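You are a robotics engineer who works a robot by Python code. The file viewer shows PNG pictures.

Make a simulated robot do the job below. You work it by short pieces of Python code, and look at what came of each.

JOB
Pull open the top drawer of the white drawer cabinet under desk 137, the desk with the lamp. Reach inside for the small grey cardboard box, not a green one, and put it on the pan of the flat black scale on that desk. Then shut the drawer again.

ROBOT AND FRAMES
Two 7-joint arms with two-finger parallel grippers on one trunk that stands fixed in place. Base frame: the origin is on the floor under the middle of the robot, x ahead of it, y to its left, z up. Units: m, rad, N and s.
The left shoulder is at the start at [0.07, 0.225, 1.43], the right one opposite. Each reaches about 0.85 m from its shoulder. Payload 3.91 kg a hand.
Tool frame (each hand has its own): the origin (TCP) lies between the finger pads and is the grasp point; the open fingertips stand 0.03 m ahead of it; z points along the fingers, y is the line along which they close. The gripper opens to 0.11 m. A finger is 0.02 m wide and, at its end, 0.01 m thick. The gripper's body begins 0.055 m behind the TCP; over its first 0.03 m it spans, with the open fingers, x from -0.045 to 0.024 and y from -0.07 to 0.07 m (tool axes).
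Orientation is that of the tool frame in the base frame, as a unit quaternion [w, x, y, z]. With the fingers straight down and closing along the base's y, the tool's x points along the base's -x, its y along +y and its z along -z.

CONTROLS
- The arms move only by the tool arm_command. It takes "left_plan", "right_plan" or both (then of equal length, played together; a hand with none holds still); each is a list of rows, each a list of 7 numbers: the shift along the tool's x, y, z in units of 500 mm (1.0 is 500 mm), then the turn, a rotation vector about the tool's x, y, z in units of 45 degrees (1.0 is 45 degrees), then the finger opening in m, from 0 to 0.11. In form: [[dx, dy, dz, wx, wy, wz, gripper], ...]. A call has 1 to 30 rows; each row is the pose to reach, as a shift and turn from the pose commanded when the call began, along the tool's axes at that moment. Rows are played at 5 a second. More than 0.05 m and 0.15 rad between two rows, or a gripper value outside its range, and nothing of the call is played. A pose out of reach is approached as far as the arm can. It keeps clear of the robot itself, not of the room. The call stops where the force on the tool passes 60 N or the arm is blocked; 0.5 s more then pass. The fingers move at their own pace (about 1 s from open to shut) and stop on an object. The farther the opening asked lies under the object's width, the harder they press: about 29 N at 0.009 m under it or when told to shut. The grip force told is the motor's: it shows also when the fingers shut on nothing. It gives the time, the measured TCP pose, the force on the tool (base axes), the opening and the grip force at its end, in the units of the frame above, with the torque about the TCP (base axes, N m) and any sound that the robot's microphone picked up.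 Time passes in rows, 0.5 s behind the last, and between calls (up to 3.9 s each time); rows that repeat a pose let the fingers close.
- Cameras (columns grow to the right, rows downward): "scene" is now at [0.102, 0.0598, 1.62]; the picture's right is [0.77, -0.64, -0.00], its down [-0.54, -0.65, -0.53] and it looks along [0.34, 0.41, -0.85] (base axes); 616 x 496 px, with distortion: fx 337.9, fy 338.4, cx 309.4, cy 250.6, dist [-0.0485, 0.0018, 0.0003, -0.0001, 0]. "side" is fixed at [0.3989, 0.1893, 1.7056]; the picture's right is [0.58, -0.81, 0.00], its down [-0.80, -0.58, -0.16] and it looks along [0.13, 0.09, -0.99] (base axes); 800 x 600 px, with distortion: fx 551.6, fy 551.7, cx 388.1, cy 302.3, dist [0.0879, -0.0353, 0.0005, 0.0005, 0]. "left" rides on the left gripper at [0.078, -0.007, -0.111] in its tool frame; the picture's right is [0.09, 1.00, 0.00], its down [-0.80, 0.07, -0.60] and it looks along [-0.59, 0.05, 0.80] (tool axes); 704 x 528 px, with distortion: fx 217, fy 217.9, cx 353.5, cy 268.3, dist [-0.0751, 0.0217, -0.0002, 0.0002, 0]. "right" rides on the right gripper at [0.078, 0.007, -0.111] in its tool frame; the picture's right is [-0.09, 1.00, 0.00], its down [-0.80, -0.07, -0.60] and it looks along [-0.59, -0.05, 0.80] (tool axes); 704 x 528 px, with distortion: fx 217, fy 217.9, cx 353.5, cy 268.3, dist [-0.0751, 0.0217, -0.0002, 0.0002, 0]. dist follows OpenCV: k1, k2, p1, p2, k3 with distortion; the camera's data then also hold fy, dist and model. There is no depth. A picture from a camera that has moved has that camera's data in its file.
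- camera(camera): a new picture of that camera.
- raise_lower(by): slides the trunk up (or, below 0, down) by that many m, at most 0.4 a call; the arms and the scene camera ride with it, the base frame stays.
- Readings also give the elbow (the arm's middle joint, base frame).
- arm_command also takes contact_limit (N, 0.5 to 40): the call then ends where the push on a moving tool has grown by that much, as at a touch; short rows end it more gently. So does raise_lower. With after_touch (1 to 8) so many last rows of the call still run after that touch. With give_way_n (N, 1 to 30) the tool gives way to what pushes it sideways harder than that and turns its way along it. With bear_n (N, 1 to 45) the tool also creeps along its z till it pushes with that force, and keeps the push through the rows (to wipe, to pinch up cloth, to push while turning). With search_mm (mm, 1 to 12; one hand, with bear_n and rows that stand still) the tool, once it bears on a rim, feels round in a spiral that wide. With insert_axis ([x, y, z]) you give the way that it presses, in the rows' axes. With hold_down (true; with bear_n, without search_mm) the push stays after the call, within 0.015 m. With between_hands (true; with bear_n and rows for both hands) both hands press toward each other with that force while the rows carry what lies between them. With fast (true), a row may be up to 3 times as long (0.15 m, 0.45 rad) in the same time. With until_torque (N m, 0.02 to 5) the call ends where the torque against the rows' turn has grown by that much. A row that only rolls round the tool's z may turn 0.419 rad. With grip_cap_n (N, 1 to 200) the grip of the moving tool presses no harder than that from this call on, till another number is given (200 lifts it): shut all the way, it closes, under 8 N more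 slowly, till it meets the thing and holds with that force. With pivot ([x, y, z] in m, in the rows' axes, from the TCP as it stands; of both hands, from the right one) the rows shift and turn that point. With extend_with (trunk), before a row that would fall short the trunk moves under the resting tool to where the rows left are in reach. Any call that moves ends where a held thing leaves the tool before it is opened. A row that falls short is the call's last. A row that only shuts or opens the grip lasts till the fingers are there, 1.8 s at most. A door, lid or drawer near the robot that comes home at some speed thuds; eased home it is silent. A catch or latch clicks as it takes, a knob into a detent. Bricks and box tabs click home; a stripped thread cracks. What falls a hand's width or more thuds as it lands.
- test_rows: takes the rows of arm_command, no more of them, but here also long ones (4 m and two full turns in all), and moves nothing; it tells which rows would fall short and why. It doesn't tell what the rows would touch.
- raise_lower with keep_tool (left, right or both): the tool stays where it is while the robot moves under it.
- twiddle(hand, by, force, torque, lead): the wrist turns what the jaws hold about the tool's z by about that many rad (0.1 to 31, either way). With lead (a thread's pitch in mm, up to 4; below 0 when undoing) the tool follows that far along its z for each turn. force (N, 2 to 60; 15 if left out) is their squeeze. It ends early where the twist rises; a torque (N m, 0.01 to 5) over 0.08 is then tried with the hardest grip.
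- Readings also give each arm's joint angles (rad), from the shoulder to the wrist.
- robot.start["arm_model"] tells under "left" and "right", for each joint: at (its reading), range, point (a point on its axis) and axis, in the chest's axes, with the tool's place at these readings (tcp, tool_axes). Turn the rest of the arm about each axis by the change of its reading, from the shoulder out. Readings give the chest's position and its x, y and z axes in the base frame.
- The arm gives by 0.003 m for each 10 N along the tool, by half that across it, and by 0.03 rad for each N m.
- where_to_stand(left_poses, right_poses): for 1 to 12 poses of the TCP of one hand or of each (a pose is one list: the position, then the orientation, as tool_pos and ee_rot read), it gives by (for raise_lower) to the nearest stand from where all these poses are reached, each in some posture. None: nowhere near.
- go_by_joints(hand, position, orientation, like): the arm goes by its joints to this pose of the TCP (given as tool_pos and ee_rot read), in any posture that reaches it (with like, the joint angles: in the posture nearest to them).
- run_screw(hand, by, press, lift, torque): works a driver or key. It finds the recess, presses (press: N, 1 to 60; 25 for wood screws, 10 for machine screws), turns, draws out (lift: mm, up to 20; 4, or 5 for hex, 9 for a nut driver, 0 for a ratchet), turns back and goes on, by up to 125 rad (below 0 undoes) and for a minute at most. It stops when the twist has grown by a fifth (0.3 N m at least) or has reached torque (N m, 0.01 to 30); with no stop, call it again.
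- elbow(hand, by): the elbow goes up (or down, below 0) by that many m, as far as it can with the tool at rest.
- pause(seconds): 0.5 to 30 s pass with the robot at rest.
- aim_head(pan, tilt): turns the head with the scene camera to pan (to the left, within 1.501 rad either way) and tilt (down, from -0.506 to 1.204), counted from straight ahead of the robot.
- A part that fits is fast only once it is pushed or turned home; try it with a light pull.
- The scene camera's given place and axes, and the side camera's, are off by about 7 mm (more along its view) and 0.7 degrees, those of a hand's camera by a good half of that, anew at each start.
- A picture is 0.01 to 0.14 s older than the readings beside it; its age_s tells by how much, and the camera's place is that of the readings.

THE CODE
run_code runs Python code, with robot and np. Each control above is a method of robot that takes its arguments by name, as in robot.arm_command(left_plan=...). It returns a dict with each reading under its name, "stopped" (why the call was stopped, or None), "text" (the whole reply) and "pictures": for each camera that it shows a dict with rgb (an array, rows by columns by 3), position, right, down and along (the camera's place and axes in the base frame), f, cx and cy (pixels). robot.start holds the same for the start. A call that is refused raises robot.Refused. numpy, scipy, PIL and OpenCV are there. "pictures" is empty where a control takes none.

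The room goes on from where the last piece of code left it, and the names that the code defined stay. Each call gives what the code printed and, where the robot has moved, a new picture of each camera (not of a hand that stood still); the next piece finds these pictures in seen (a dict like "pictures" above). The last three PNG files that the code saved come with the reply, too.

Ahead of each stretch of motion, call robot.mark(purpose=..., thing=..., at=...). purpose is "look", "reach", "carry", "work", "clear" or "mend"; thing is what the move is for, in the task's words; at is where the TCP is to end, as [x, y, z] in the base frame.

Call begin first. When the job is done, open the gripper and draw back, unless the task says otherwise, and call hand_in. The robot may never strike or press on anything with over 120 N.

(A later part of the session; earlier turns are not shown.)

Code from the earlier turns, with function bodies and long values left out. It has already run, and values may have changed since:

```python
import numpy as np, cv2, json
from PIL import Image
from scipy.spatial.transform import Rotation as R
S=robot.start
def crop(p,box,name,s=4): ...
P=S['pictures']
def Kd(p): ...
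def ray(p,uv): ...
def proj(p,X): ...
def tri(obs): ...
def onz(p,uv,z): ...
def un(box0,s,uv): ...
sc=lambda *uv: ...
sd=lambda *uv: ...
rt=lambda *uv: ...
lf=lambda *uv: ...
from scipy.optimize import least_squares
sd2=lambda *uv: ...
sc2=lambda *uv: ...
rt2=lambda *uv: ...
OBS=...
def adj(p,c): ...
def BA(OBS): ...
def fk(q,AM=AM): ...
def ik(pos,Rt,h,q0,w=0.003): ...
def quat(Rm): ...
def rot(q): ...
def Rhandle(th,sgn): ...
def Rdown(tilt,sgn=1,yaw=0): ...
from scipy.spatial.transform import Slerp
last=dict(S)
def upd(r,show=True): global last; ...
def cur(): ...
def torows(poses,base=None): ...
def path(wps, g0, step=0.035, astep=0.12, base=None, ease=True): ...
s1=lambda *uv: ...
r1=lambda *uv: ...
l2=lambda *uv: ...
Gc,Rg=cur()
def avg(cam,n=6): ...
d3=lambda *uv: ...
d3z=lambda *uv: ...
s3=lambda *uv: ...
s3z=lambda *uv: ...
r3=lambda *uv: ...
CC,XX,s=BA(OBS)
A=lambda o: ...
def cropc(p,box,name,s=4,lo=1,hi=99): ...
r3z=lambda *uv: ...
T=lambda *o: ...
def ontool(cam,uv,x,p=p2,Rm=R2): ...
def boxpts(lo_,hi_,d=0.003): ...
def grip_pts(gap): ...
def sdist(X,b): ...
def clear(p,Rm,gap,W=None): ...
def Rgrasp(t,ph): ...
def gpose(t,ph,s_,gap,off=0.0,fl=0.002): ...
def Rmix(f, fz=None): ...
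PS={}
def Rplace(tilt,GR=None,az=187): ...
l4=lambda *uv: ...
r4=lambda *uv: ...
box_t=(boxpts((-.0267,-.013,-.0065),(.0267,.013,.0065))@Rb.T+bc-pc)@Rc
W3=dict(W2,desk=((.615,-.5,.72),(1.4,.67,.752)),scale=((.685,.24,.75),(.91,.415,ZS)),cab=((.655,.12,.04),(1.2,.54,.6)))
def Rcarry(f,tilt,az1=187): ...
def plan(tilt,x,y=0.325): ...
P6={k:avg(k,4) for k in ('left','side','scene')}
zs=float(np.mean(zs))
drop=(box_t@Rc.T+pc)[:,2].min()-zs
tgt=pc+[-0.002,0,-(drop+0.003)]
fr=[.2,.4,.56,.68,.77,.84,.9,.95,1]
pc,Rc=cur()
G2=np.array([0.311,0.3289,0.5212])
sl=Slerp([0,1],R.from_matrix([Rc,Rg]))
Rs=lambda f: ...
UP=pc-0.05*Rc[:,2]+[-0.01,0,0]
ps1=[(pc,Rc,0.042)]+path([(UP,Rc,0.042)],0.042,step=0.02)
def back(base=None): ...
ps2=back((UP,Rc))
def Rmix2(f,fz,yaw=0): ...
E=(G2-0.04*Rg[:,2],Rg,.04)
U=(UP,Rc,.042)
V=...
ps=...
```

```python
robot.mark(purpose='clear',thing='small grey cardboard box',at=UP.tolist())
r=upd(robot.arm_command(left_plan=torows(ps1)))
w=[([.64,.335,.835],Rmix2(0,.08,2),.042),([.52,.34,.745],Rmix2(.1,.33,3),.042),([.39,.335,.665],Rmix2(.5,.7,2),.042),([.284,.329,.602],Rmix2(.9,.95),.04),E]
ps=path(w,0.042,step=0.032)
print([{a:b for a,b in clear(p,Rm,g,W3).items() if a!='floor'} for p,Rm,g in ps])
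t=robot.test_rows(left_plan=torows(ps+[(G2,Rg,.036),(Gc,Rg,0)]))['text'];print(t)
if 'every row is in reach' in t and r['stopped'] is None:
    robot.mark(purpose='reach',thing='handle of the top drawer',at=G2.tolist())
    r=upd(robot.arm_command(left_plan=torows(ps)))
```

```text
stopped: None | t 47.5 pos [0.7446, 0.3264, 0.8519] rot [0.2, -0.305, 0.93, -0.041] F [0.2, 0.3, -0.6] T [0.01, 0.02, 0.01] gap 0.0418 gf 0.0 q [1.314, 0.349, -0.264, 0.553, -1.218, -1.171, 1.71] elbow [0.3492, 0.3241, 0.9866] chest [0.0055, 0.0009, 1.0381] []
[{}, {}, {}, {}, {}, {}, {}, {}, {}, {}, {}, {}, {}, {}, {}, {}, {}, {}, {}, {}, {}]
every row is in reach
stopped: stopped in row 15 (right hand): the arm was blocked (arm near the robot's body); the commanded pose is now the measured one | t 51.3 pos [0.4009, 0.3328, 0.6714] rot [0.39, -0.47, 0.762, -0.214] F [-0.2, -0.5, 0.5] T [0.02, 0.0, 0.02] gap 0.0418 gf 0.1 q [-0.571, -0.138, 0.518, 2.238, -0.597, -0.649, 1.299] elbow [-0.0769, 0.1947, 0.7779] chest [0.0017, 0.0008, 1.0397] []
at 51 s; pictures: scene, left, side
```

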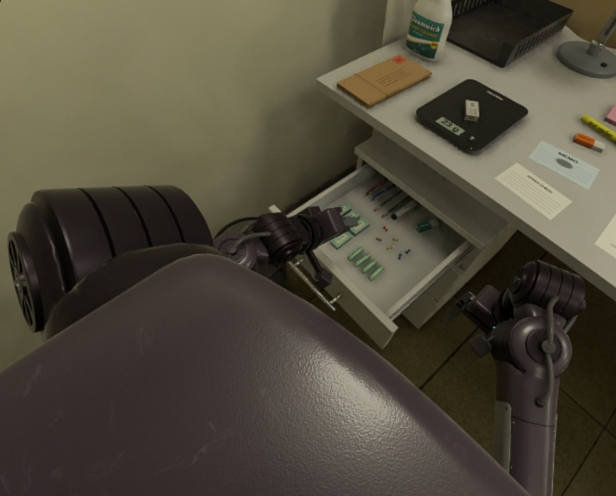

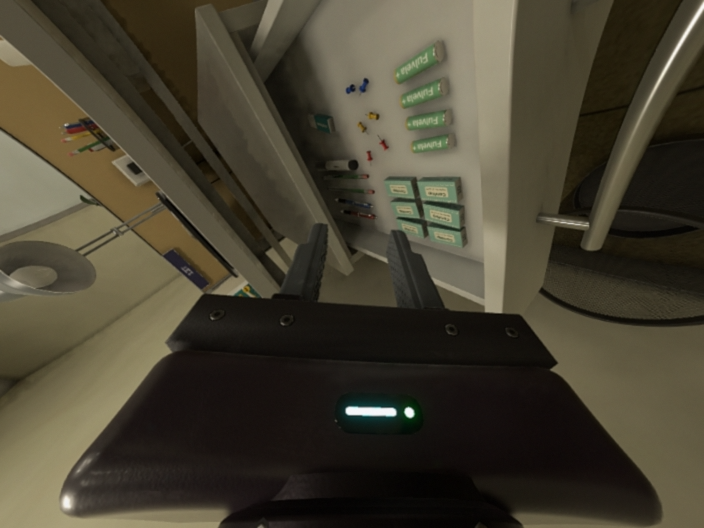

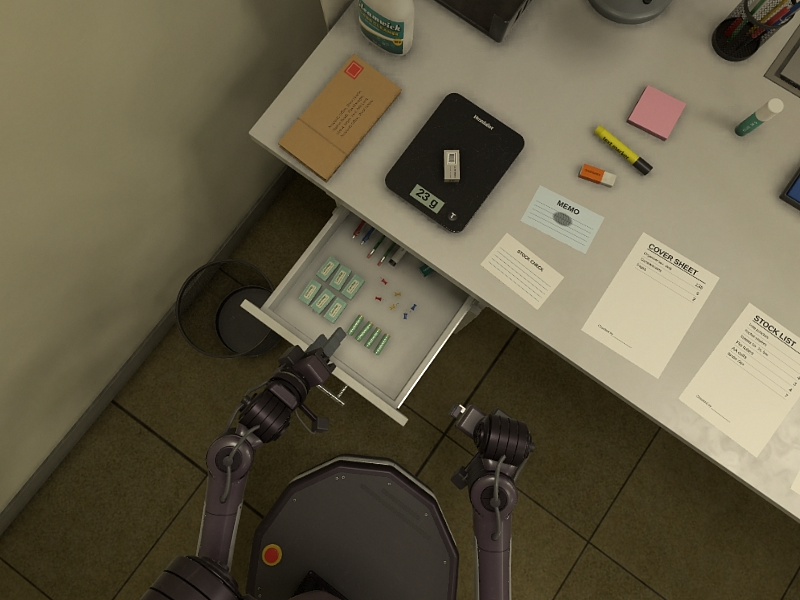

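```python
print(last['text'])
pn,Rn=cur();qn=np.array(last['left_joint angles']);c=np.array(last['chest position'])
q=qn.copy()
for j2 in np.arange(-0.14,0.9,0.12):
    def f(x):
        p,Rm,_=fk(x);return np.r_[p+c-pn,0.3*R.from_matrix(Rm@Rn.T).as_rotvec(),x[1]-j2]
    q=least_squares(f,q).x;print(q.round(2),(fk(q)[2][3]+c).round(3))
w=[([.325,.33,.635],Rmix2(.75,.85,1),.042),([.282,.329,.595],Rmix2(.92,.96),.04),E]
ps=path(w,0.042,step=0.028)
print(robot.test_rows(left_plan=torows(ps+[(G2,Rg,.036),(Gc,Rg,0)]))['text'])
```

```text
time_s: 51.3
left_tool_pos: [0.4009, 0.3328, 0.6714]
left_ee_rot: [0.39, -0.47, 0.762, -0.214]
left_ft_force: [-0.2, -0.5, 0.5]
left_torque: [0.02, 0.0, 0.02]
left_finger_gap: 0.0418
left_gripper_force: 0.1
left_joint angles: [-0.571, -0.138, 0.518, 2.238, -0.597, -0.649, 1.299]
left_elbow: [-0.0769, 0.1947, 0.7779]
right_tool_pos: [0.4436, 0.0036, 0.6552]
right_ee_rot: [-0.001, 0.0, 1.0, -0.001]
right_ft_force: [0.3, -0.7, 0.1]
right_torque: [0.03, 0.04, -0.02]
right_finger_gap: 0.11
right_gripper_force: 0.0
right_joint angles: [0.234, -0.075, -0.628, 1.651, 0.246, -1.894, 0.394]
right_elbow: [0.1542, -0.1907, 0.7513]
left joints allow a turn about the tool's z of: [5.76, 0.0]
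trunk travel left (down, up): [-0.534, 0.406]
chest position: [0.0017, 0.0008, 1.0397]
chest axes: [[1.0, 0.0, -0.0026], [0.0, 1.0, -0.001], [0.0026, 0.001, 1.0]]
head pan, tilt: [0.873, 1.004]
stops so far: 1
stopped in row 15 (right hand): the arm was blocked (arm near the robot's body); the commanded pose is now the measured one
[-0.55 -0.14  0.53  2.22 -0.61 -0.66  1.3 ] [-0.073  0.192  0.777]
[-0.61 -0.02  0.46  2.22 -0.53 -0.63  1.38] [-0.089  0.226  0.784]
[-0.66  0.1   0.4   2.23 -0.44 -0.61  1.45] [-0.099  0.261  0.793]
[-0.7   0.22  0.35  2.23 -0.36 -0.59  1.53] [-0.105  0.296  0.806]
[-0.74  0.34  0.3   2.23 -0.28 -0.57  1.6 ] [-0.107  0.329  0.82 ]
[-0.77  0.46  0.26  2.23 -0.2  -0.56  1.68] [-0.104  0.361  0.836]
[-0.81  0.58  0.22  2.24 -0.12 -0.55  1.75] [-0.098  0.391  0.854]
[-0.84  0.7   0.18  2.24 -0.04 -0.55  1.82] [-0.087  0.419  0.874]
[-0.86  0.82  0.15  2.24  0.04 -0.55  1.89] [-0.073  0.444  0.894]
every row is in reach
at 51 s; pictures: scene, side
```

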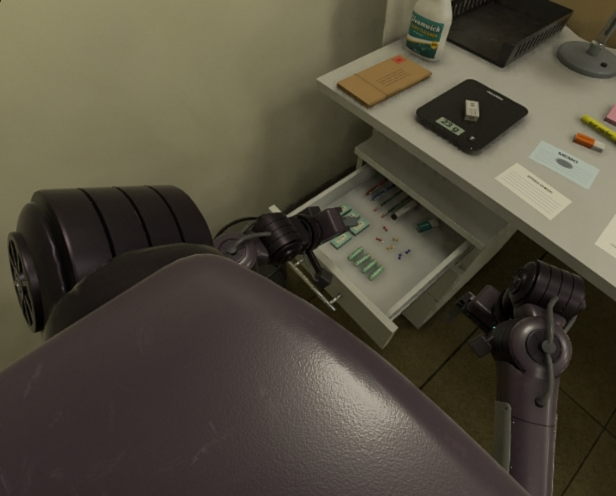

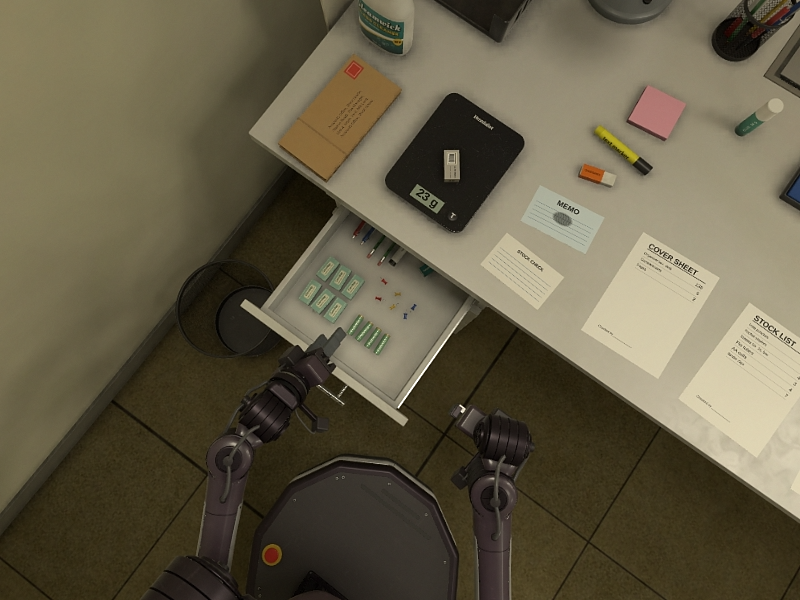

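```python
robot.mark(purpose='mend',thing='left elbow away from the trunk, on the way to the top drawer',at=pn.tolist())
r=upd(robot.elbow(hand='left',by=0.042))
ps=path(w,0.042,step=0.025)
print([{a:b for a,b in clear(p,Rm,g,W3).items() if a!='floor'} for p,Rm,g in ps])
t=robot.test_rows(left_plan=torows(ps+[(G2,Rg,.036),(Gc,Rg,0)]))['text'];print(t)
if 'every row is in reach' in t and last['left_elbow'][1]>0.27:
    robot.mark(purpose='reach',thing='handle of the top drawer',at=G2.tolist())
    r=upd(robot.arm_command(left_plan=torows(ps)))
    L=avg('left',1);print(proj(adj(L,CC['left']),[[.3215,.2455,.518],[.3195,.413,.518]]))
```

```text
stopped: None | t 52.5 pos [0.4001, 0.3334, 0.6717] rot [0.391, -0.469, 0.763, -0.213] F [0.2, 0.3, -0.7] T [-0.03, -0.01, 0.0] gap 0.0418 gf 0.0 q [-0.752, 0.335, 0.309, 2.251, -0.278, -0.576, 1.597] elbow [-0.1061, 0.3299, 0.8177] chest [0.0024, 0.0009, 1.0395] []
[{}, {}, {}, {}, {}, {}, {}, {}, {}, {}]
every row is in reach
stopped: stopped in row 3 (right hand): the arm was blocked (arm near the robot's body); the commanded pose is now the measured one | t 53.5 pos [0.3824, 0.332, 0.6656] rot [0.395, -0.488, 0.741, -0.238] F [-0.2, -0.3, 0.6] T [0.01, 0.01, 0.01] gap 0.0418 gf 0.0 q [-0.838, 0.284, 0.318, 2.262, -0.243, -0.468, 1.602] elbow [-0.1273, 0.3131, 0.8315] chest [0.0027, 0.0006, 1.0391] []
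[[ 734.7288 -145.9171]
 [ 557.2368  262.134 ]]
at 54 s; pictures: scene, left, side
```

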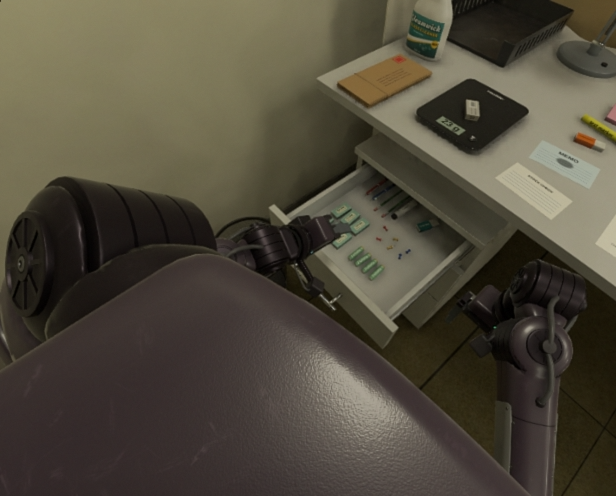

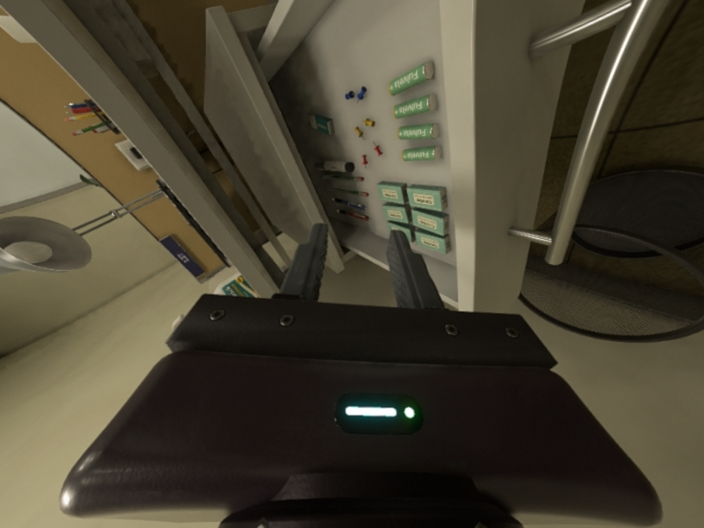

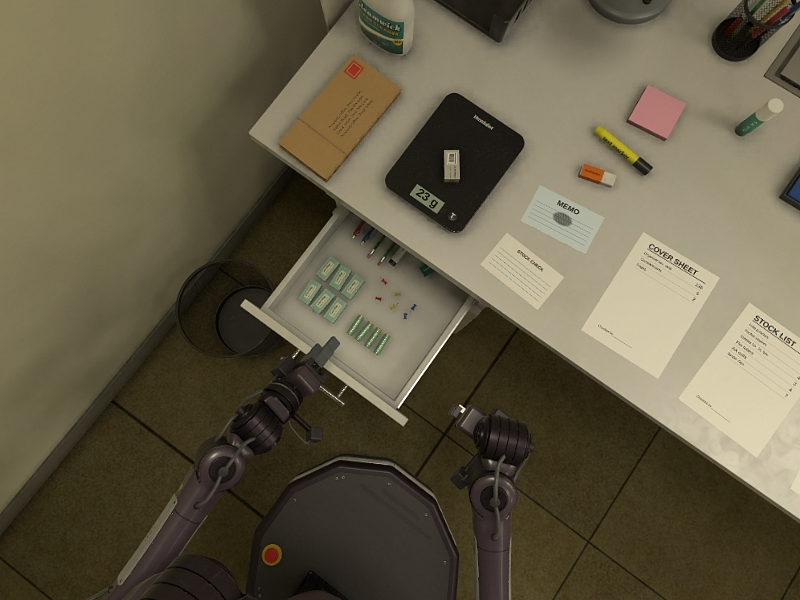

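```python
print(last['text'])
pn,Rn=cur();qn=np.array(last['left_joint angles']);c=np.array(last['chest position'])
print(fk(qn)[2]+c)
for nm,d in dict(xp=[.05,0,0],xm=[-.05,0,0],yp=[0,.05,0],ym=[0,-.05,0],zp=[0,0,.05],zm=[0,0,-.05]).items():
    print(nm,robot.test_rows(left_plan=torows([(pn+np.array(d)*f,Rn,.042) for f in (.2,.4,.6,.8,1)]))['text'])
for ax in 'xyz':
  for sg in (1,-1):
    print('rot',ax,sg,robot.test_rows(left_plan=torows([(pn,Rn@R.from_euler(ax,sg*.08*f).as_matrix(),.042) for f in (1,2,3,4,5)]))['text'])
def trace(ps,q):
    out=[]
    for p,Rm,g in ps:
        q,e,_=ik(np.array(p),Rm,1.039,q);out.append(q)
    return np.array(out)
print('now',trace(ps,qn)[:,3].round(2))
print('D',trace(PS['D'],np.array([-0.836,0.503,-0.154,1.712,0.368,0.264,2.066]))[:,3].round(2))
for k in 'abcd': print(k,trace(PS[k],np.array([1.372,0.284,-0.344,0.284,-0.85,-1.035,1.374]))[:,3].round(2))
```

```text
time_s: 53.5
left_tool_pos: [0.3824, 0.332, 0.6656]
left_ee_rot: [0.395, -0.488, 0.741, -0.238]
left_ft_force: [-0.2, -0.3, 0.6]
left_torque: [0.01, 0.01, 0.01]
left_finger_gap: 0.0418
left_gripper_force: 0.0
left_joint angles: [-0.838, 0.284, 0.318, 2.262, -0.243, -0.468, 1.602]
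left_elbow: [-0.1273, 0.3131, 0.8315]
right_tool_pos: [0.4435, 0.0036, 0.6553]
right_ee_rot: [-0.001, 0.0, 1.0, -0.001]
right_ft_force: [0.2, 0.4, -0.1]
right_torque: [0.0, 0.02, 0.0]
right_finger_gap: 0.11
right_gripper_force: 0.1
right_joint angles: [0.236, -0.075, -0.628, 1.653, 0.246, -1.895, 0.394]
right_elbow: [0.1537, -0.1874, 0.7493]
left joints allow a turn about the tool's z of: [5.236, -1.571]
trunk travel left (down, up): [-0.534, 0.406]
chest position: [0.0027, 0.0006, 1.0391]
chest axes: [[1.0, 0.0, -0.0023], [0.0, 1.0, -0.0015], [0.0023, 0.0015, 1.0]]
head pan, tilt: [0.873, 1.004]
stops so far: 2
stopped in row 3 (right hand): the arm was blocked (arm near the robot's body); the commanded pose is now the measured one
[[ 0.0687  0.1527  1.0398]
 [ 0.0687  0.2227  1.0399]
 [ 0.0046  0.248   0.982 ]
 [-0.1308  0.3132  0.834 ]
 [ 0.1508  0.3364  0.7912]
 [ 0.2234  0.3238  0.7774]
 [ 0.2685  0.3257  0.7459]]
xp every row is in reach
xm every row is in reach
yp every row is in reach
ym every row is in reach
zp every row is in reach
zm every row is in reach
rot x 1 every row is in reach
rot x -1 every row is in reach
rot y 1 every row is in reach
rot y -1 every row is in reach
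rot z 1 every row is in reach
rot z -1 every row is in reach
now [2.25 2.25 2.23 2.19 2.14 2.08 1.99 1.9  1.83 1.79]
D [1.7  1.73 1.79 1.89 1.99 2.08 2.15 2.2  2.24 2.27 2.26 2.24 2.2  2.16 2.11 2.06 2.02 1.97 1.92 1.86 1.8  1.73 1.67 1.6  1.56]
a [0.22 0.33 0.49 0.7  0.97 1.23 1.42 1.58 1.71 1.81 1.92 2.03 2.11 2.16 2.19 2.19 2.17 2.14 2.09 2.01 1.9  1.8  1.74]
b [0.22 0.33 0.5  0.69 0.93 1.16 1.34 1.48 1.6  1.69 1.76 1.81 1.88 1.96 2.01 2.03 2.04 2.05 2.03 1.98 1.88 1.79 1.73]
c [0.22 0.33 0.49 0.72 1.   1.27 1.45 1.59 1.69 1.76 1.81 1.88 1.95 1.99 2.02 2.02 2.03 2.04 2.02 1.97 1.88 1.79 1.73]
d [0.22 0.33 0.49 0.71 0.94 1.18 1.37 1.51 1.63 1.74 1.83 1.9  1.95 2.   2.03 2.05 2.05 2.06 2.06 2.04 1.98 1.89 1.79 1.74]
at 54 s; pictures: scene, side
```

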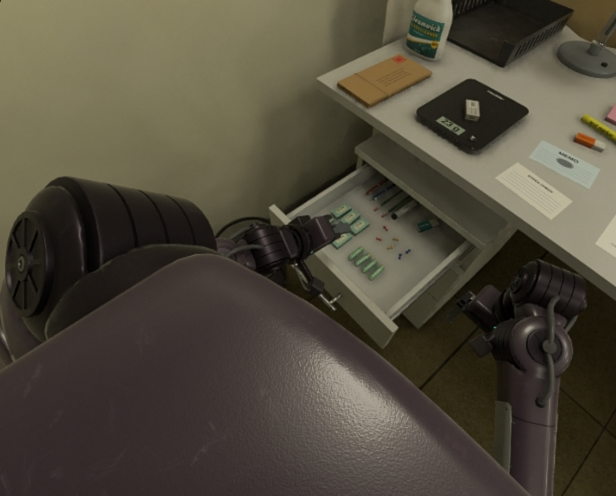

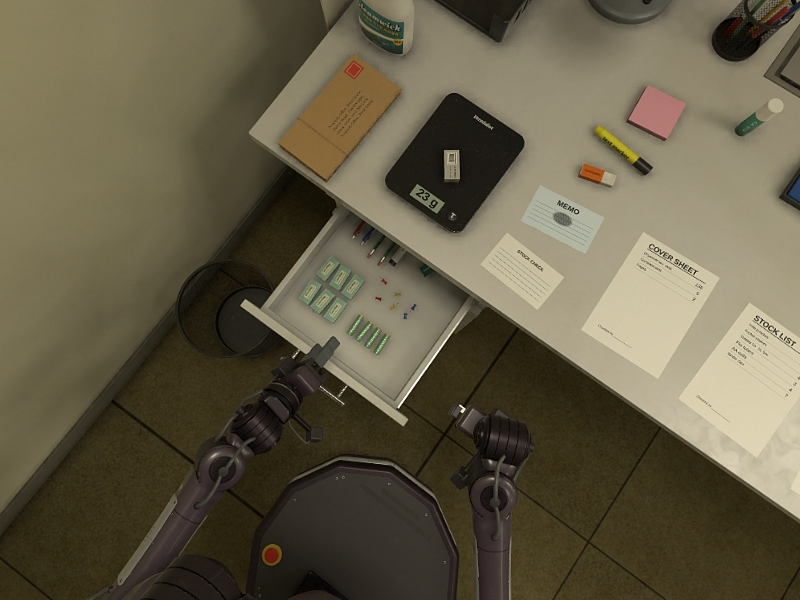

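```python
pr,Rr=np.array(last['right_tool_pos']),rot(last['right_ee_rot'])
for nm,d in dict(o=[0,0,0],xp=[.1,0,0],xm=[-.1,0,0],yp=[0,.1,0],ym=[0,-.1,0],zp=[0,0,.1],zm=[0,0,-.1]).items():
    print(nm,robot.test_rows(right_plan=torows([(pr+np.array(d)*f,Rr,.11) for f in np.arange(1,11)/10],base=(pr,Rr)))['text'])
AR=S['arm_model']['right']
print(fk(np.array(last['right_joint angles']),AR)[2]+c)
print(fk(np.array(S['right_joint angles']),AR)[2]+c)
print(fk(np.array([-0.571,-0.138,0.518,2.238,-0.597,-0.649,1.299]))[2]+c)
crop(seen['side'],(80,310,580,600),'a.png',2)
```

```text
o every row is in reach
xp right hand would fall short: row 4, 5, 6, 7, 8, 9, 10 (row 4: the arm would meet the robot's body; short by 0.006 m and 0.0 rad; another posture of the arm reaches the last pose; with extend_with the robot looks for a place from which the rows are in reach)
xm every row is in reach
yp right hand would fall short: row 4, 5, 6, 7, 8, 9, 10 (row 4: the arm would meet the robot's body; short by 0.008 m and 0.0 rad; another posture of the arm reaches the last pose; with extend_with the robot looks for a place from which the rows are in reach)
ym right hand would fall short: row 8, 10 (row 8: the arm would meet the robot's body; short by 0.008 m and 0.0 rad; another posture of the arm reaches the last pose; with extend_with the robot looks for a place from which the rows are in reach)
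zp right hand would fall short: row 5, 6, 7, 8, 9, 10 (row 5: joint 6 at its end (1 is at the shoulder); short by 0.003 m and 0.0 rad; another posture of the arm reaches the last pose; with extend_with the robot looks for a place from which the rows are in reach)
zm every row is in reach
[[ 0.0687 -0.1573  1.0392]
 [ 0.0687 -0.2273  1.039 ]
 [ 0.09   -0.2204  0.9518]
 [ 0.1551 -0.1926  0.7531]
 [ 0.3758 -0.0256  0.8237]
 [ 0.4414  0.0016  0.848 ]
 [ 0.4416  0.0018  0.793 ]]
[[ 0.0687 -0.1573  1.0392]
 [ 0.0687 -0.2273  1.039 ]
 [ 0.0892 -0.2206  0.9516]
 [ 0.1525 -0.1932  0.7523]
 [ 0.374  -0.0271  0.8226]
 [ 0.4395  0.0005  0.8467]
 [ 0.4397  0.0008  0.7917]]
[[ 0.0687  0.1527  1.0398]
 [ 0.0687  0.2227  1.0399]
 [ 0.0207  0.2105  0.9647]
 [-0.0773  0.1918  0.7789]
 [ 0.1727  0.3297  0.7893]
 [ 0.2473  0.3226  0.7887]
 [ 0.2914  0.325   0.7559]]
at 54 s; pictures: scene, side, a.png
```

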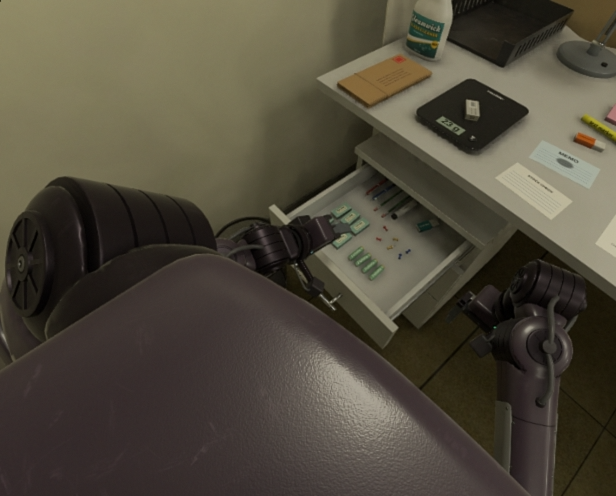

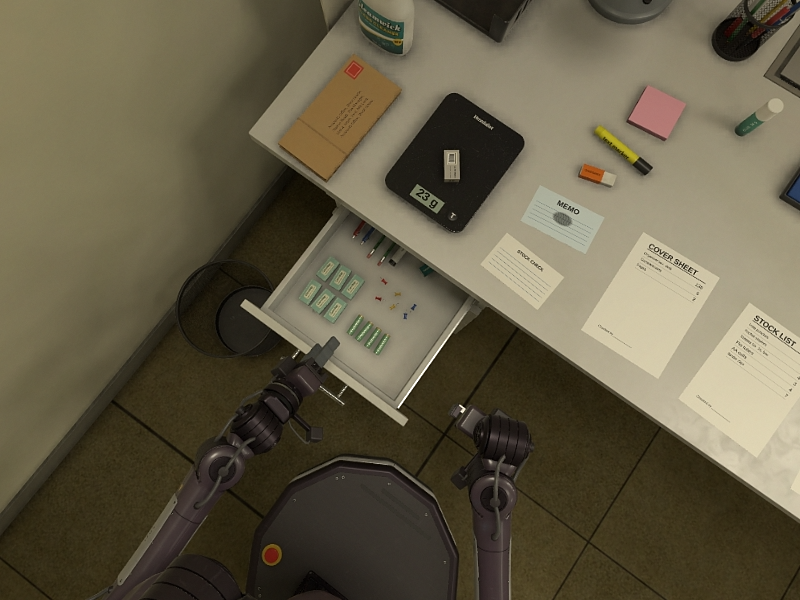

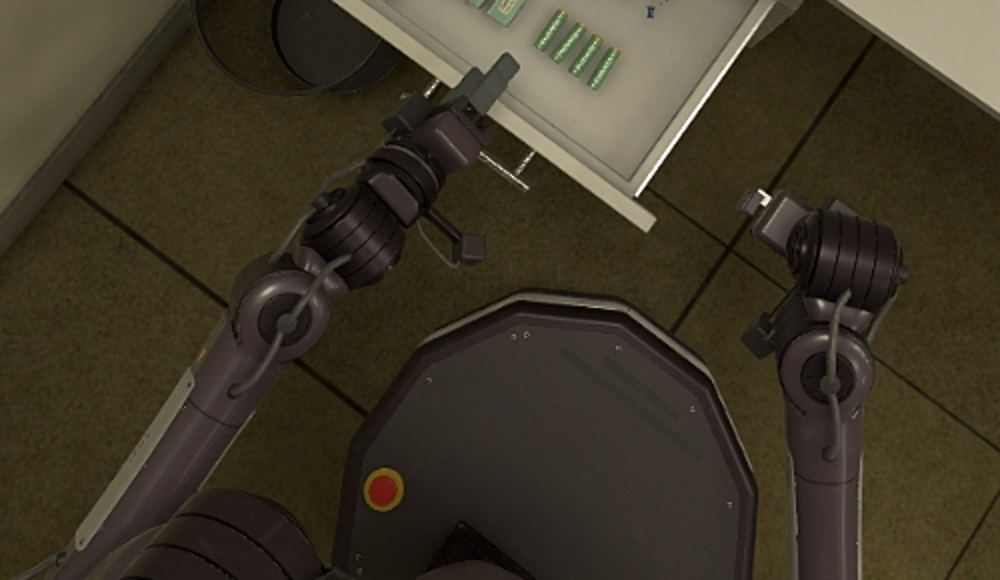

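```python
robot.mark(purpose='mend',thing='resting right elbow away from the trunk',at=pr.tolist())
r=upd(robot.elbow(hand='right',by=0.02));print(r['right_elbow'],r['right_joint angles'],r['right_tool_pos'])
w=[([.325,.33,.637],Rmix2(.75,.85,1),.042),([.282,.329,.595],Rmix2(.92,.96),.04),E]
ps=path(w,0.042,step=0.025)
print([{a:b for a,b in clear(p,Rm,g,W3).items() if a!='floor'} for p,Rm,g in ps])
t=robot.test_rows(left_plan=torows(ps+[(G2,Rg,.036),(Gc,Rg,0)]))['text'];print(t)
if 'every row is in reach' in t and last['right_elbow'][1]<-0.21:
    robot.mark(purpose='reach',thing='handle of the top drawer',at=G2.tolist())
    r=upd(robot.arm_command(left_plan=torows(ps)));print(r['right_elbow'])
    L=avg('left',1);print(proj(adj(L,CC['left']),[[.3215,.2455,.518],[.3195,.413,.518]]))
```

```text
stopped: None | t 54.0 pos [0.3822, 0.332, 0.6659] rot [0.395, -0.488, 0.741, -0.238] F [-0.1, 0.4, 0.1] T [-0.02, 0.0, -0.02] gap 0.0418 gf 0.1 q [-0.838, 0.284, 0.318, 2.262, -0.243, -0.468, 1.602] elbow [-0.1273, 0.3131, 0.8315] chest [0.0024, 0.0004, 1.0391] []
[0.1537, -0.1874, 0.7493] [0.234, -0.075, -0.628, 1.653, 0.246, -1.895, 0.394] [0.4431, 0.0033, 0.6551]
[{}, {}, {}, {}, {}, {}, {}, {}, {}]
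every row is in reach
at 54 s; pictures: scene, side
```

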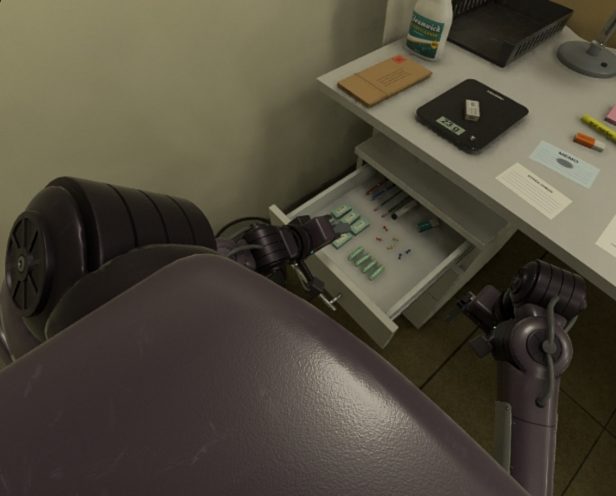

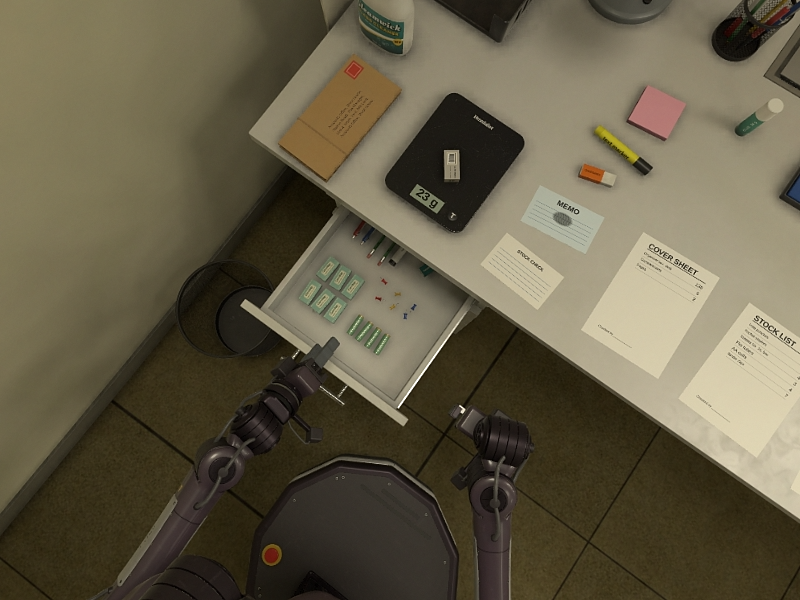

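```python
print(last['text'])
pr,Rr=np.array(last['right_tool_pos']),rot(last['right_ee_rot']);c=np.array(last['chest position'])
q=np.array(last['right_joint angles']);QR={}
for j2 in (-0.15,-0.075,0,0.08,0.16,0.25,0.35):
    def f(x):
        p,Rm,_=fk(x,AR);return np.r_[p+c-pr,0.3*R.from_matrix(Rm@Rr.T).as_rotvec(),x[1]-j2]
    q=least_squares(f,q).x;QR[j2]=q;print(q.round(2),(fk(q,AR)[2][3]+c).round(3))
for d in ([-.04,-.03,0],[-.05,-.05,0],[-.03,-.05,-.01]):
    print(d,robot.test_rows(right_plan=torows([(pr+np.array(d)*f,Rr,.11) for f in np.arange(1,10)/9],base=(pr,Rr)))['text'])
```

```text
time_s: 54.0
left_tool_pos: [0.3822, 0.332, 0.6659]
left_ee_rot: [0.395, -0.488, 0.741, -0.238]
left_ft_force: [-0.1, 0.4, 0.1]
left_torque: [-0.02, 0.0, -0.02]
left_finger_gap: 0.0418
left_gripper_force: 0.1
left_joint angles: [-0.838, 0.284, 0.318, 2.262, -0.243, -0.468, 1.602]
left_elbow: [-0.1273, 0.3131, 0.8315]
right_tool_pos: [0.4431, 0.0033, 0.6551]
right_ee_rot: [-0.001, 0.0, 1.0, -0.001]
right_ft_force: [0.0, -0.5, -0.3]
right_torque: [-0.04, 0.01, -0.01]
right_finger_gap: 0.11
right_gripper_force: 0.1
right_joint angles: [0.234, -0.075, -0.628, 1.653, 0.246, -1.895, 0.394]
right_elbow: [0.1537, -0.1874, 0.7493]
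trunk travel left (down, up): [-0.534, 0.406]
chest position: [0.0024, 0.0004, 1.0391]
chest axes: [[1.0, 0.0, -0.002], [0.0, 1.0, -0.0013], [0.002, 0.0013, 1.0]]
head pan, tilt: [0.873, 1.004]
stops so far: 2
[ 0.19 -0.15 -0.5   1.64 -0.12 -1.89  0.63] [ 0.143 -0.173  0.753]
[ 0.25 -0.08 -0.64  1.63  0.28 -1.89  0.37] [ 0.158 -0.193  0.754]
[ 0.38 -0.   -0.86  1.57  0.85 -1.96  0.  ] [ 0.193 -0.212  0.766]
[ 0.71  0.08 -1.28  1.38  1.59 -2.27 -0.41] [ 0.27  -0.232  0.816]
[ 0.89  0.16 -1.54  1.39  1.81 -2.5  -0.43] [ 0.303 -0.254  0.852]
[ 0.89  0.24 -1.55  1.51  1.81 -2.49 -0.4 ] [ 0.3   -0.279  0.854]
[ 0.89  0.33 -1.55  1.63  1.83 -2.49 -0.38] [ 0.295 -0.306  0.858]
[-0.04, -0.03, 0] every row is in reach
[-0.05, -0.05, 0] every row is in reach
[-0.03, -0.05, -0.01] every row is in reach
at 54 s; pictures: scene, side
```

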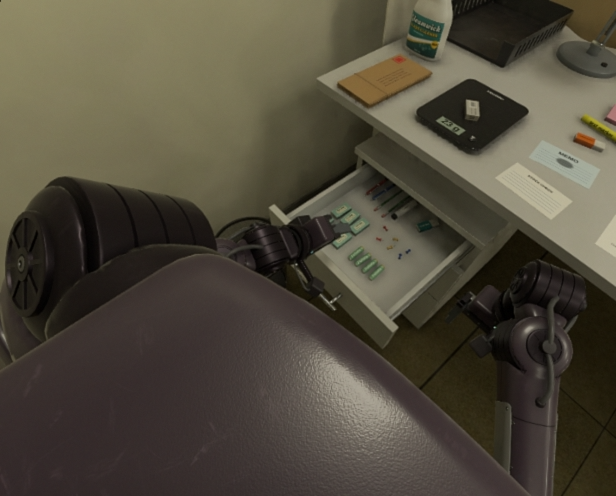

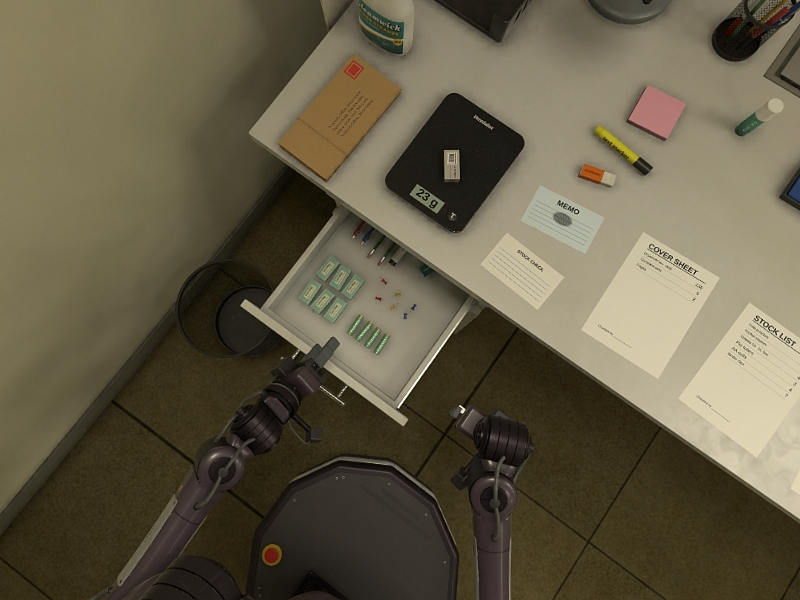

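```python
q=np.array(last['right_joint angles']);q[1]+=0.15
p,Rm,pts=fk(q,AR);p=p+c;print(p,pts[3]+c)
robot.mark(purpose='mend',thing='resting right arm away from the trunk',at=p.tolist())
try:
    r=upd(robot.go_by_joints(hand='right',position=p.tolist(),orientation=quat(Rm),like=q.tolist()));print(r['right_elbow'],r['right_joint angles'],r['right_tool_pos'])
except robot.Refused as ex: print('refused',ex)
ps=path(w,0.042,step=0.025)
t=robot.test_rows(left_plan=torows(ps+[(G2,Rg,.036),(Gc,Rg,0)]))['text'];print(t)
if 'every row is in reach' in t and last['right_elbow'][1]<-0.21:
    robot.mark(purpose='reach',thing='handle of the top drawer',at=G2.tolist())
    r=upd(robot.arm_command(left_plan=torows(ps)));print(r['right_elbow'])
    L=avg('left',1);print(proj(adj(L,CC['left']),[[.3215,.2455,.518],[.3195,.413,.518]]))
```

```text
[ 0.448  -0.0692  0.6289] [ 0.1546 -0.2377  0.7511]
stopped: None | t 55.6 pos [0.3823, 0.3319, 0.666] rot [0.395, -0.488, 0.741, -0.238] F [0.1, -0.1, -0.1] T [0.0, 0.02, 0.0] gap 0.0418 gf 0.0 q [-0.836, 0.284, 0.318, 2.262, -0.244, -0.468, 1.602] elbow [-0.1273, 0.3131, 0.8315] chest [0.0012, 0.0004, 1.0392] []
[0.1521, -0.2386, 0.7451] [0.223, 0.08, -0.616, 1.677, 0.227, -1.901, 0.401] [0.4492, -0.0696, 0.6296]
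every row is in reach
stopped: None | t 57.8 pos [0.2717, 0.3295, 0.5351] rot [-0.394, 0.588, -0.585, 0.396] F [0.0, 0.1, -0.2] T [0.0, -0.03, -0.03] gap 0.0418 gf 0.1 q [-0.941, 0.059, 0.286, 1.798, -0.223, 0.335, 1.702] elbow [-0.1575, 0.25, 0.8487] chest [0.0008, 0.0002, 1.0393] []
[0.1536, -0.2359, 0.7483]
[[369.5354  97.4008]
 [347.9783 300.7701]]
at 58 s; pictures: scene, right, left, side
```

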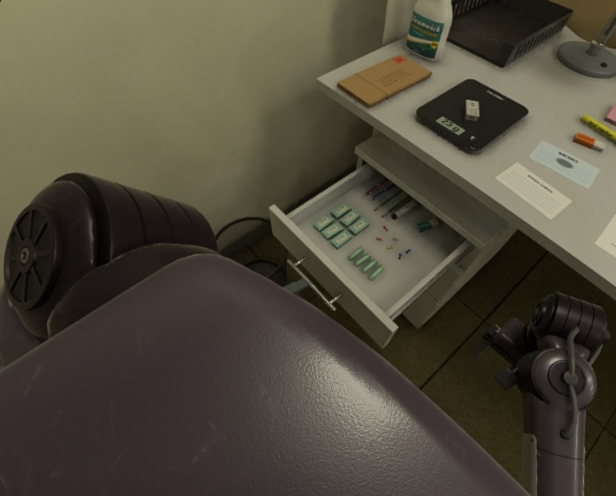

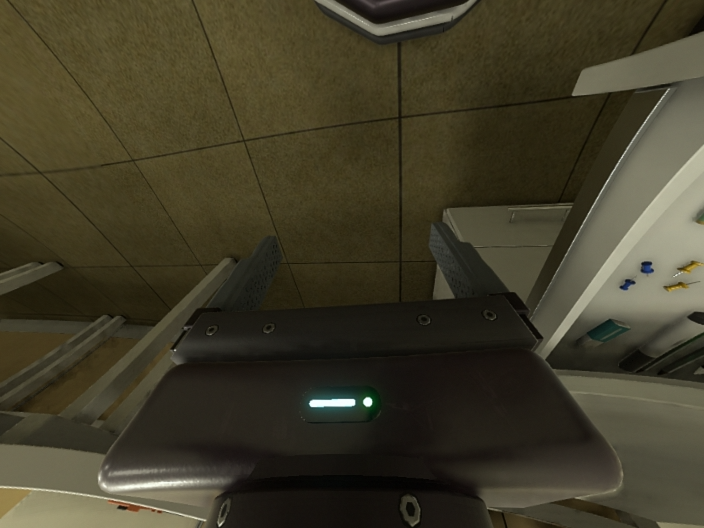

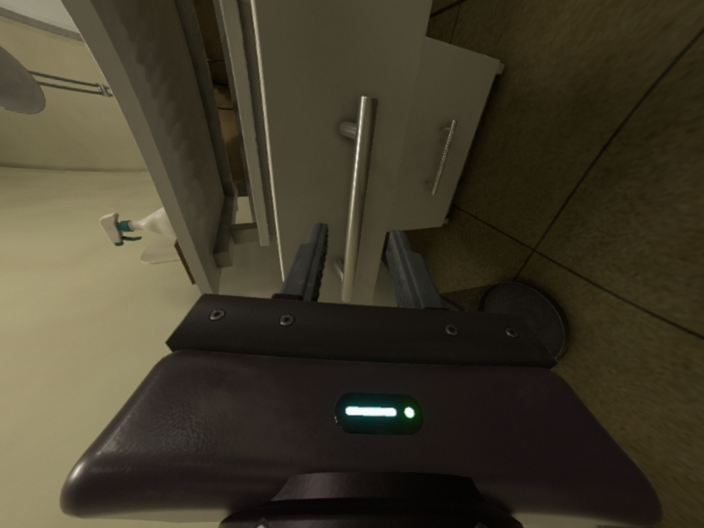

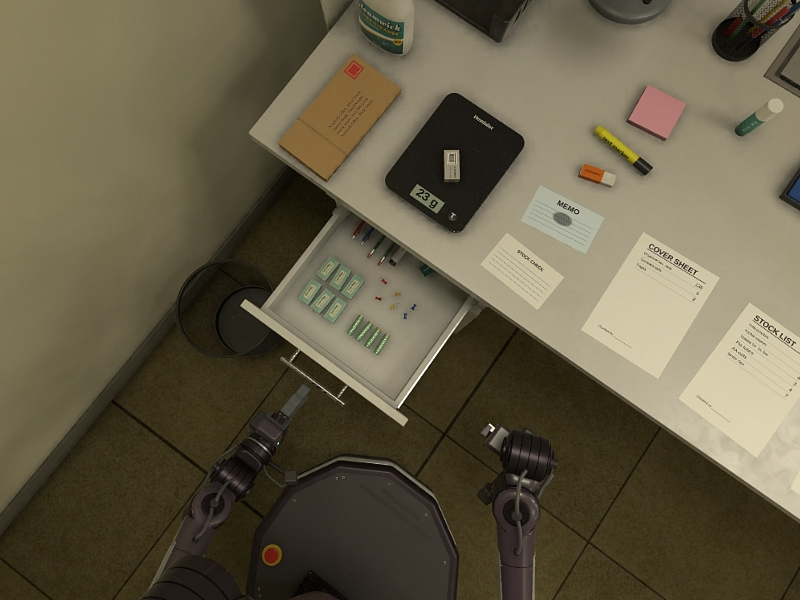

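```python
ps=path([(G2,Rg,0.036)],0.04,step=0.016)+[(G2,Rg,0.0)]
endc=np.array([Gc[0]+0.005,G2[1],G2[2]])
push=path([(endc,Rg,0)],0,step=0.02,base=(G2,Rg))
t=robot.test_rows(left_plan=torows(ps+push))['text'];print(t)
if 'every row is in reach' in t:
    robot.mark(purpose='reach',thing='handle of the top drawer',at=G2.tolist())
    r=upd(robot.arm_command(left_plan=torows(ps),grip_cap_n=200))
    if r['stopped'] is None and 0.009<r['left_finger_gap']<0.014:
        pc,Rc=cur();endc=np.array([Gc[0]+0.005,pc[1],pc[2]])
        robot.mark(purpose='work',thing='top drawer',at=endc.tolist())
        r=upd(robot.arm_command(left_plan=torows(path([(endc,Rc,0)],0,step=0.02)),give_way_n=6,contact_limit=14));print(r['text'])
```

```text
every row is in reach
stopped: None | t 60.2 pos [0.3128, 0.3286, 0.5211] rot [0.397, -0.585, 0.586, -0.395] F [0.1, -0.1, 2.4] T [-0.05, -0.04, 0.02] gap 0.0116 gf 29.2 q [-0.813, 0.075, 0.265, 1.723, -0.215, 0.286, 1.688] elbow [-0.1332, 0.2512, 0.8158] chest [0.0009, 0.0001, 1.0393] []
stopped: None | t 72.8 pos [0.6096, 0.3297, 0.5217] rot [0.396, -0.585, 0.586, -0.396] F [-10.6, -3.1, 5.2] T [-0.06, -0.13, 0.0] gap 0.0116 gf 28.7 q [0.072, 0.145, 0.148, 1.1, -0.197, 0.016, 1.632] elbow [0.1126, 0.2719, 0.7433] chest [0.0016, 0.0006, 1.0386] ['heard: click']
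time_s: 72.8
left_tool_pos: [0.6096, 0.3297, 0.5217]
left_ee_rot: [0.396, -0.585, 0.586, -0.396]
left_ft_force: [-10.6, -3.1, 5.2]
left_torque: [-0.06, -0.13, 0.0]
left_finger_gap: 0.0116
left_gripper_force: 28.7
left_joint angles: [0.072, 0.145, 0.148, 1.1, -0.197, 0.016, 1.632]
left_elbow: [0.1126, 0.2719, 0.7433]
right_tool_pos: [0.4471, -0.07, 0.6302]
right_ee_rot: [0.001, 0.017, 0.997, -0.072]
right_ft_force: [0.0, -0.6, 0.2]
right_torque: [-0.02, 0.03, 0.02]
right_finger_gap: 0.11
right_gripper_force: 0.0
right_joint angles: [0.223, 0.08, -0.618, 1.677, 0.227, -1.901, 0.403]
right_elbow: [0.1505, -0.2374, 0.7499]
left joints allow a turn about the tool's z of: [6.283, -1.745]
trunk travel left (down, up): [-0.534, 0.406]
chest position: [0.0016, 0.0006, 1.0386]
chest axes: [[1.0, 0.0005, -0.0015], [-0.0005, 1.0, -0.0002], [0.0015, 0.0002, 1.0]]
head pan, tilt: [0.873, 1.004]
heard: click
stops so far: 2
at 73 s; pictures: scene, left, side
```

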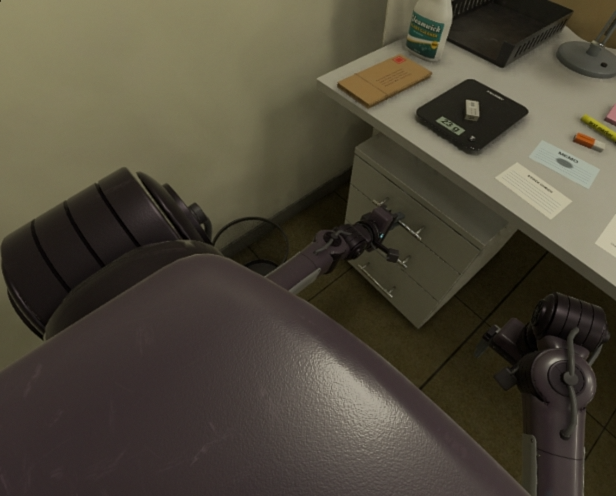

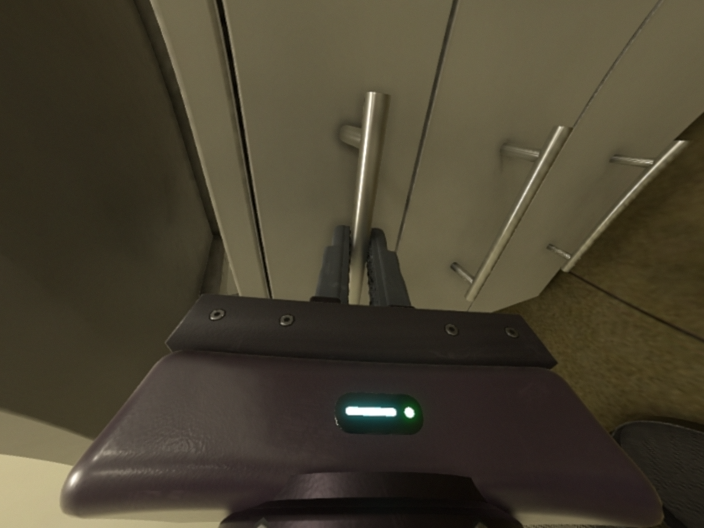

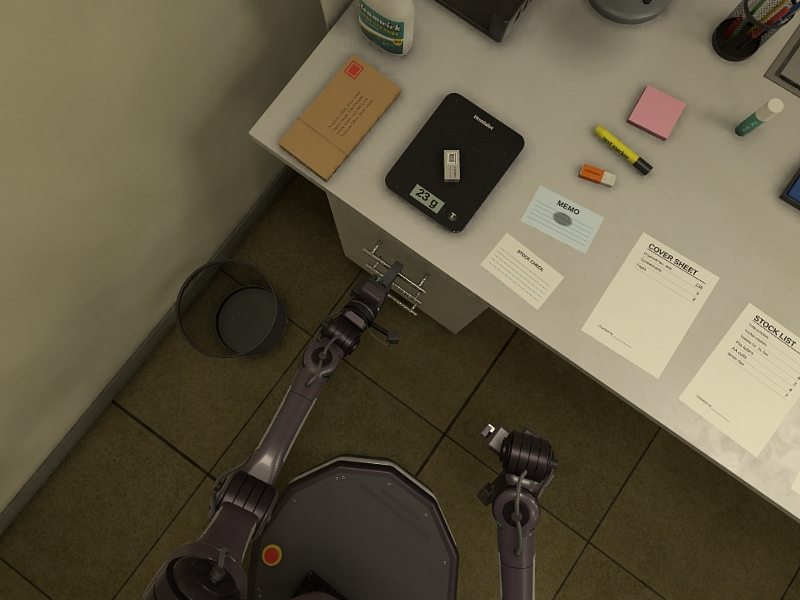

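```python
pc,Rc=cur()
p0=pc+[-0.003,0,0]
endp=pc-0.14*Rc[:,2]
ps=[(pc+[-0.002,0,0],Rc,0.032),(p0,Rc,0.032),(p0,Rc,0.032),(p0-0.002*Rc[:,2],Rc,0.032)]+path([(pc-0.045*Rc[:,2],Rc,0.045),(endp,Rc,0.11)],0.032,step=0.022,base=(p0-0.002*Rc[:,2],Rc))
robot.mark(purpose='clear',thing='top drawer',at=endp.tolist())
r=upd(robot.arm_command(left_plan=torows(ps)))
PF={k:avg(k,3) for k in ('side','scene')}
crop(PF['side'],(310,80,540,350),'a.png',4)
d=np.abs(PF['side']['rgb']-np.asarray(P['side']['rgb'],float))
Image.fromarray(np.clip(d*3,0,255).astype(np.uint8)).save('b.png')
crop(PF['scene'],(335,70,535,340),'c.png',4)
```

```text
stopped: None | t 75.5 pos [0.4847, 0.3295, 0.5739] rot [-0.396, 0.587, -0.586, 0.394] F [0.1, 0.4, 0.8] T [0.0, 0.05, -0.02] gap 0.1096 gf 0.0 q [-0.401, 0.108, 0.243, 1.686, -0.236, -0.093, 1.705] elbow [-0.0297, 0.2634, 0.7569] chest [0.002, 0.0006, 1.0372] []
at 76 s; pictures: scene, left, side, a.png, b.png, c.png
```

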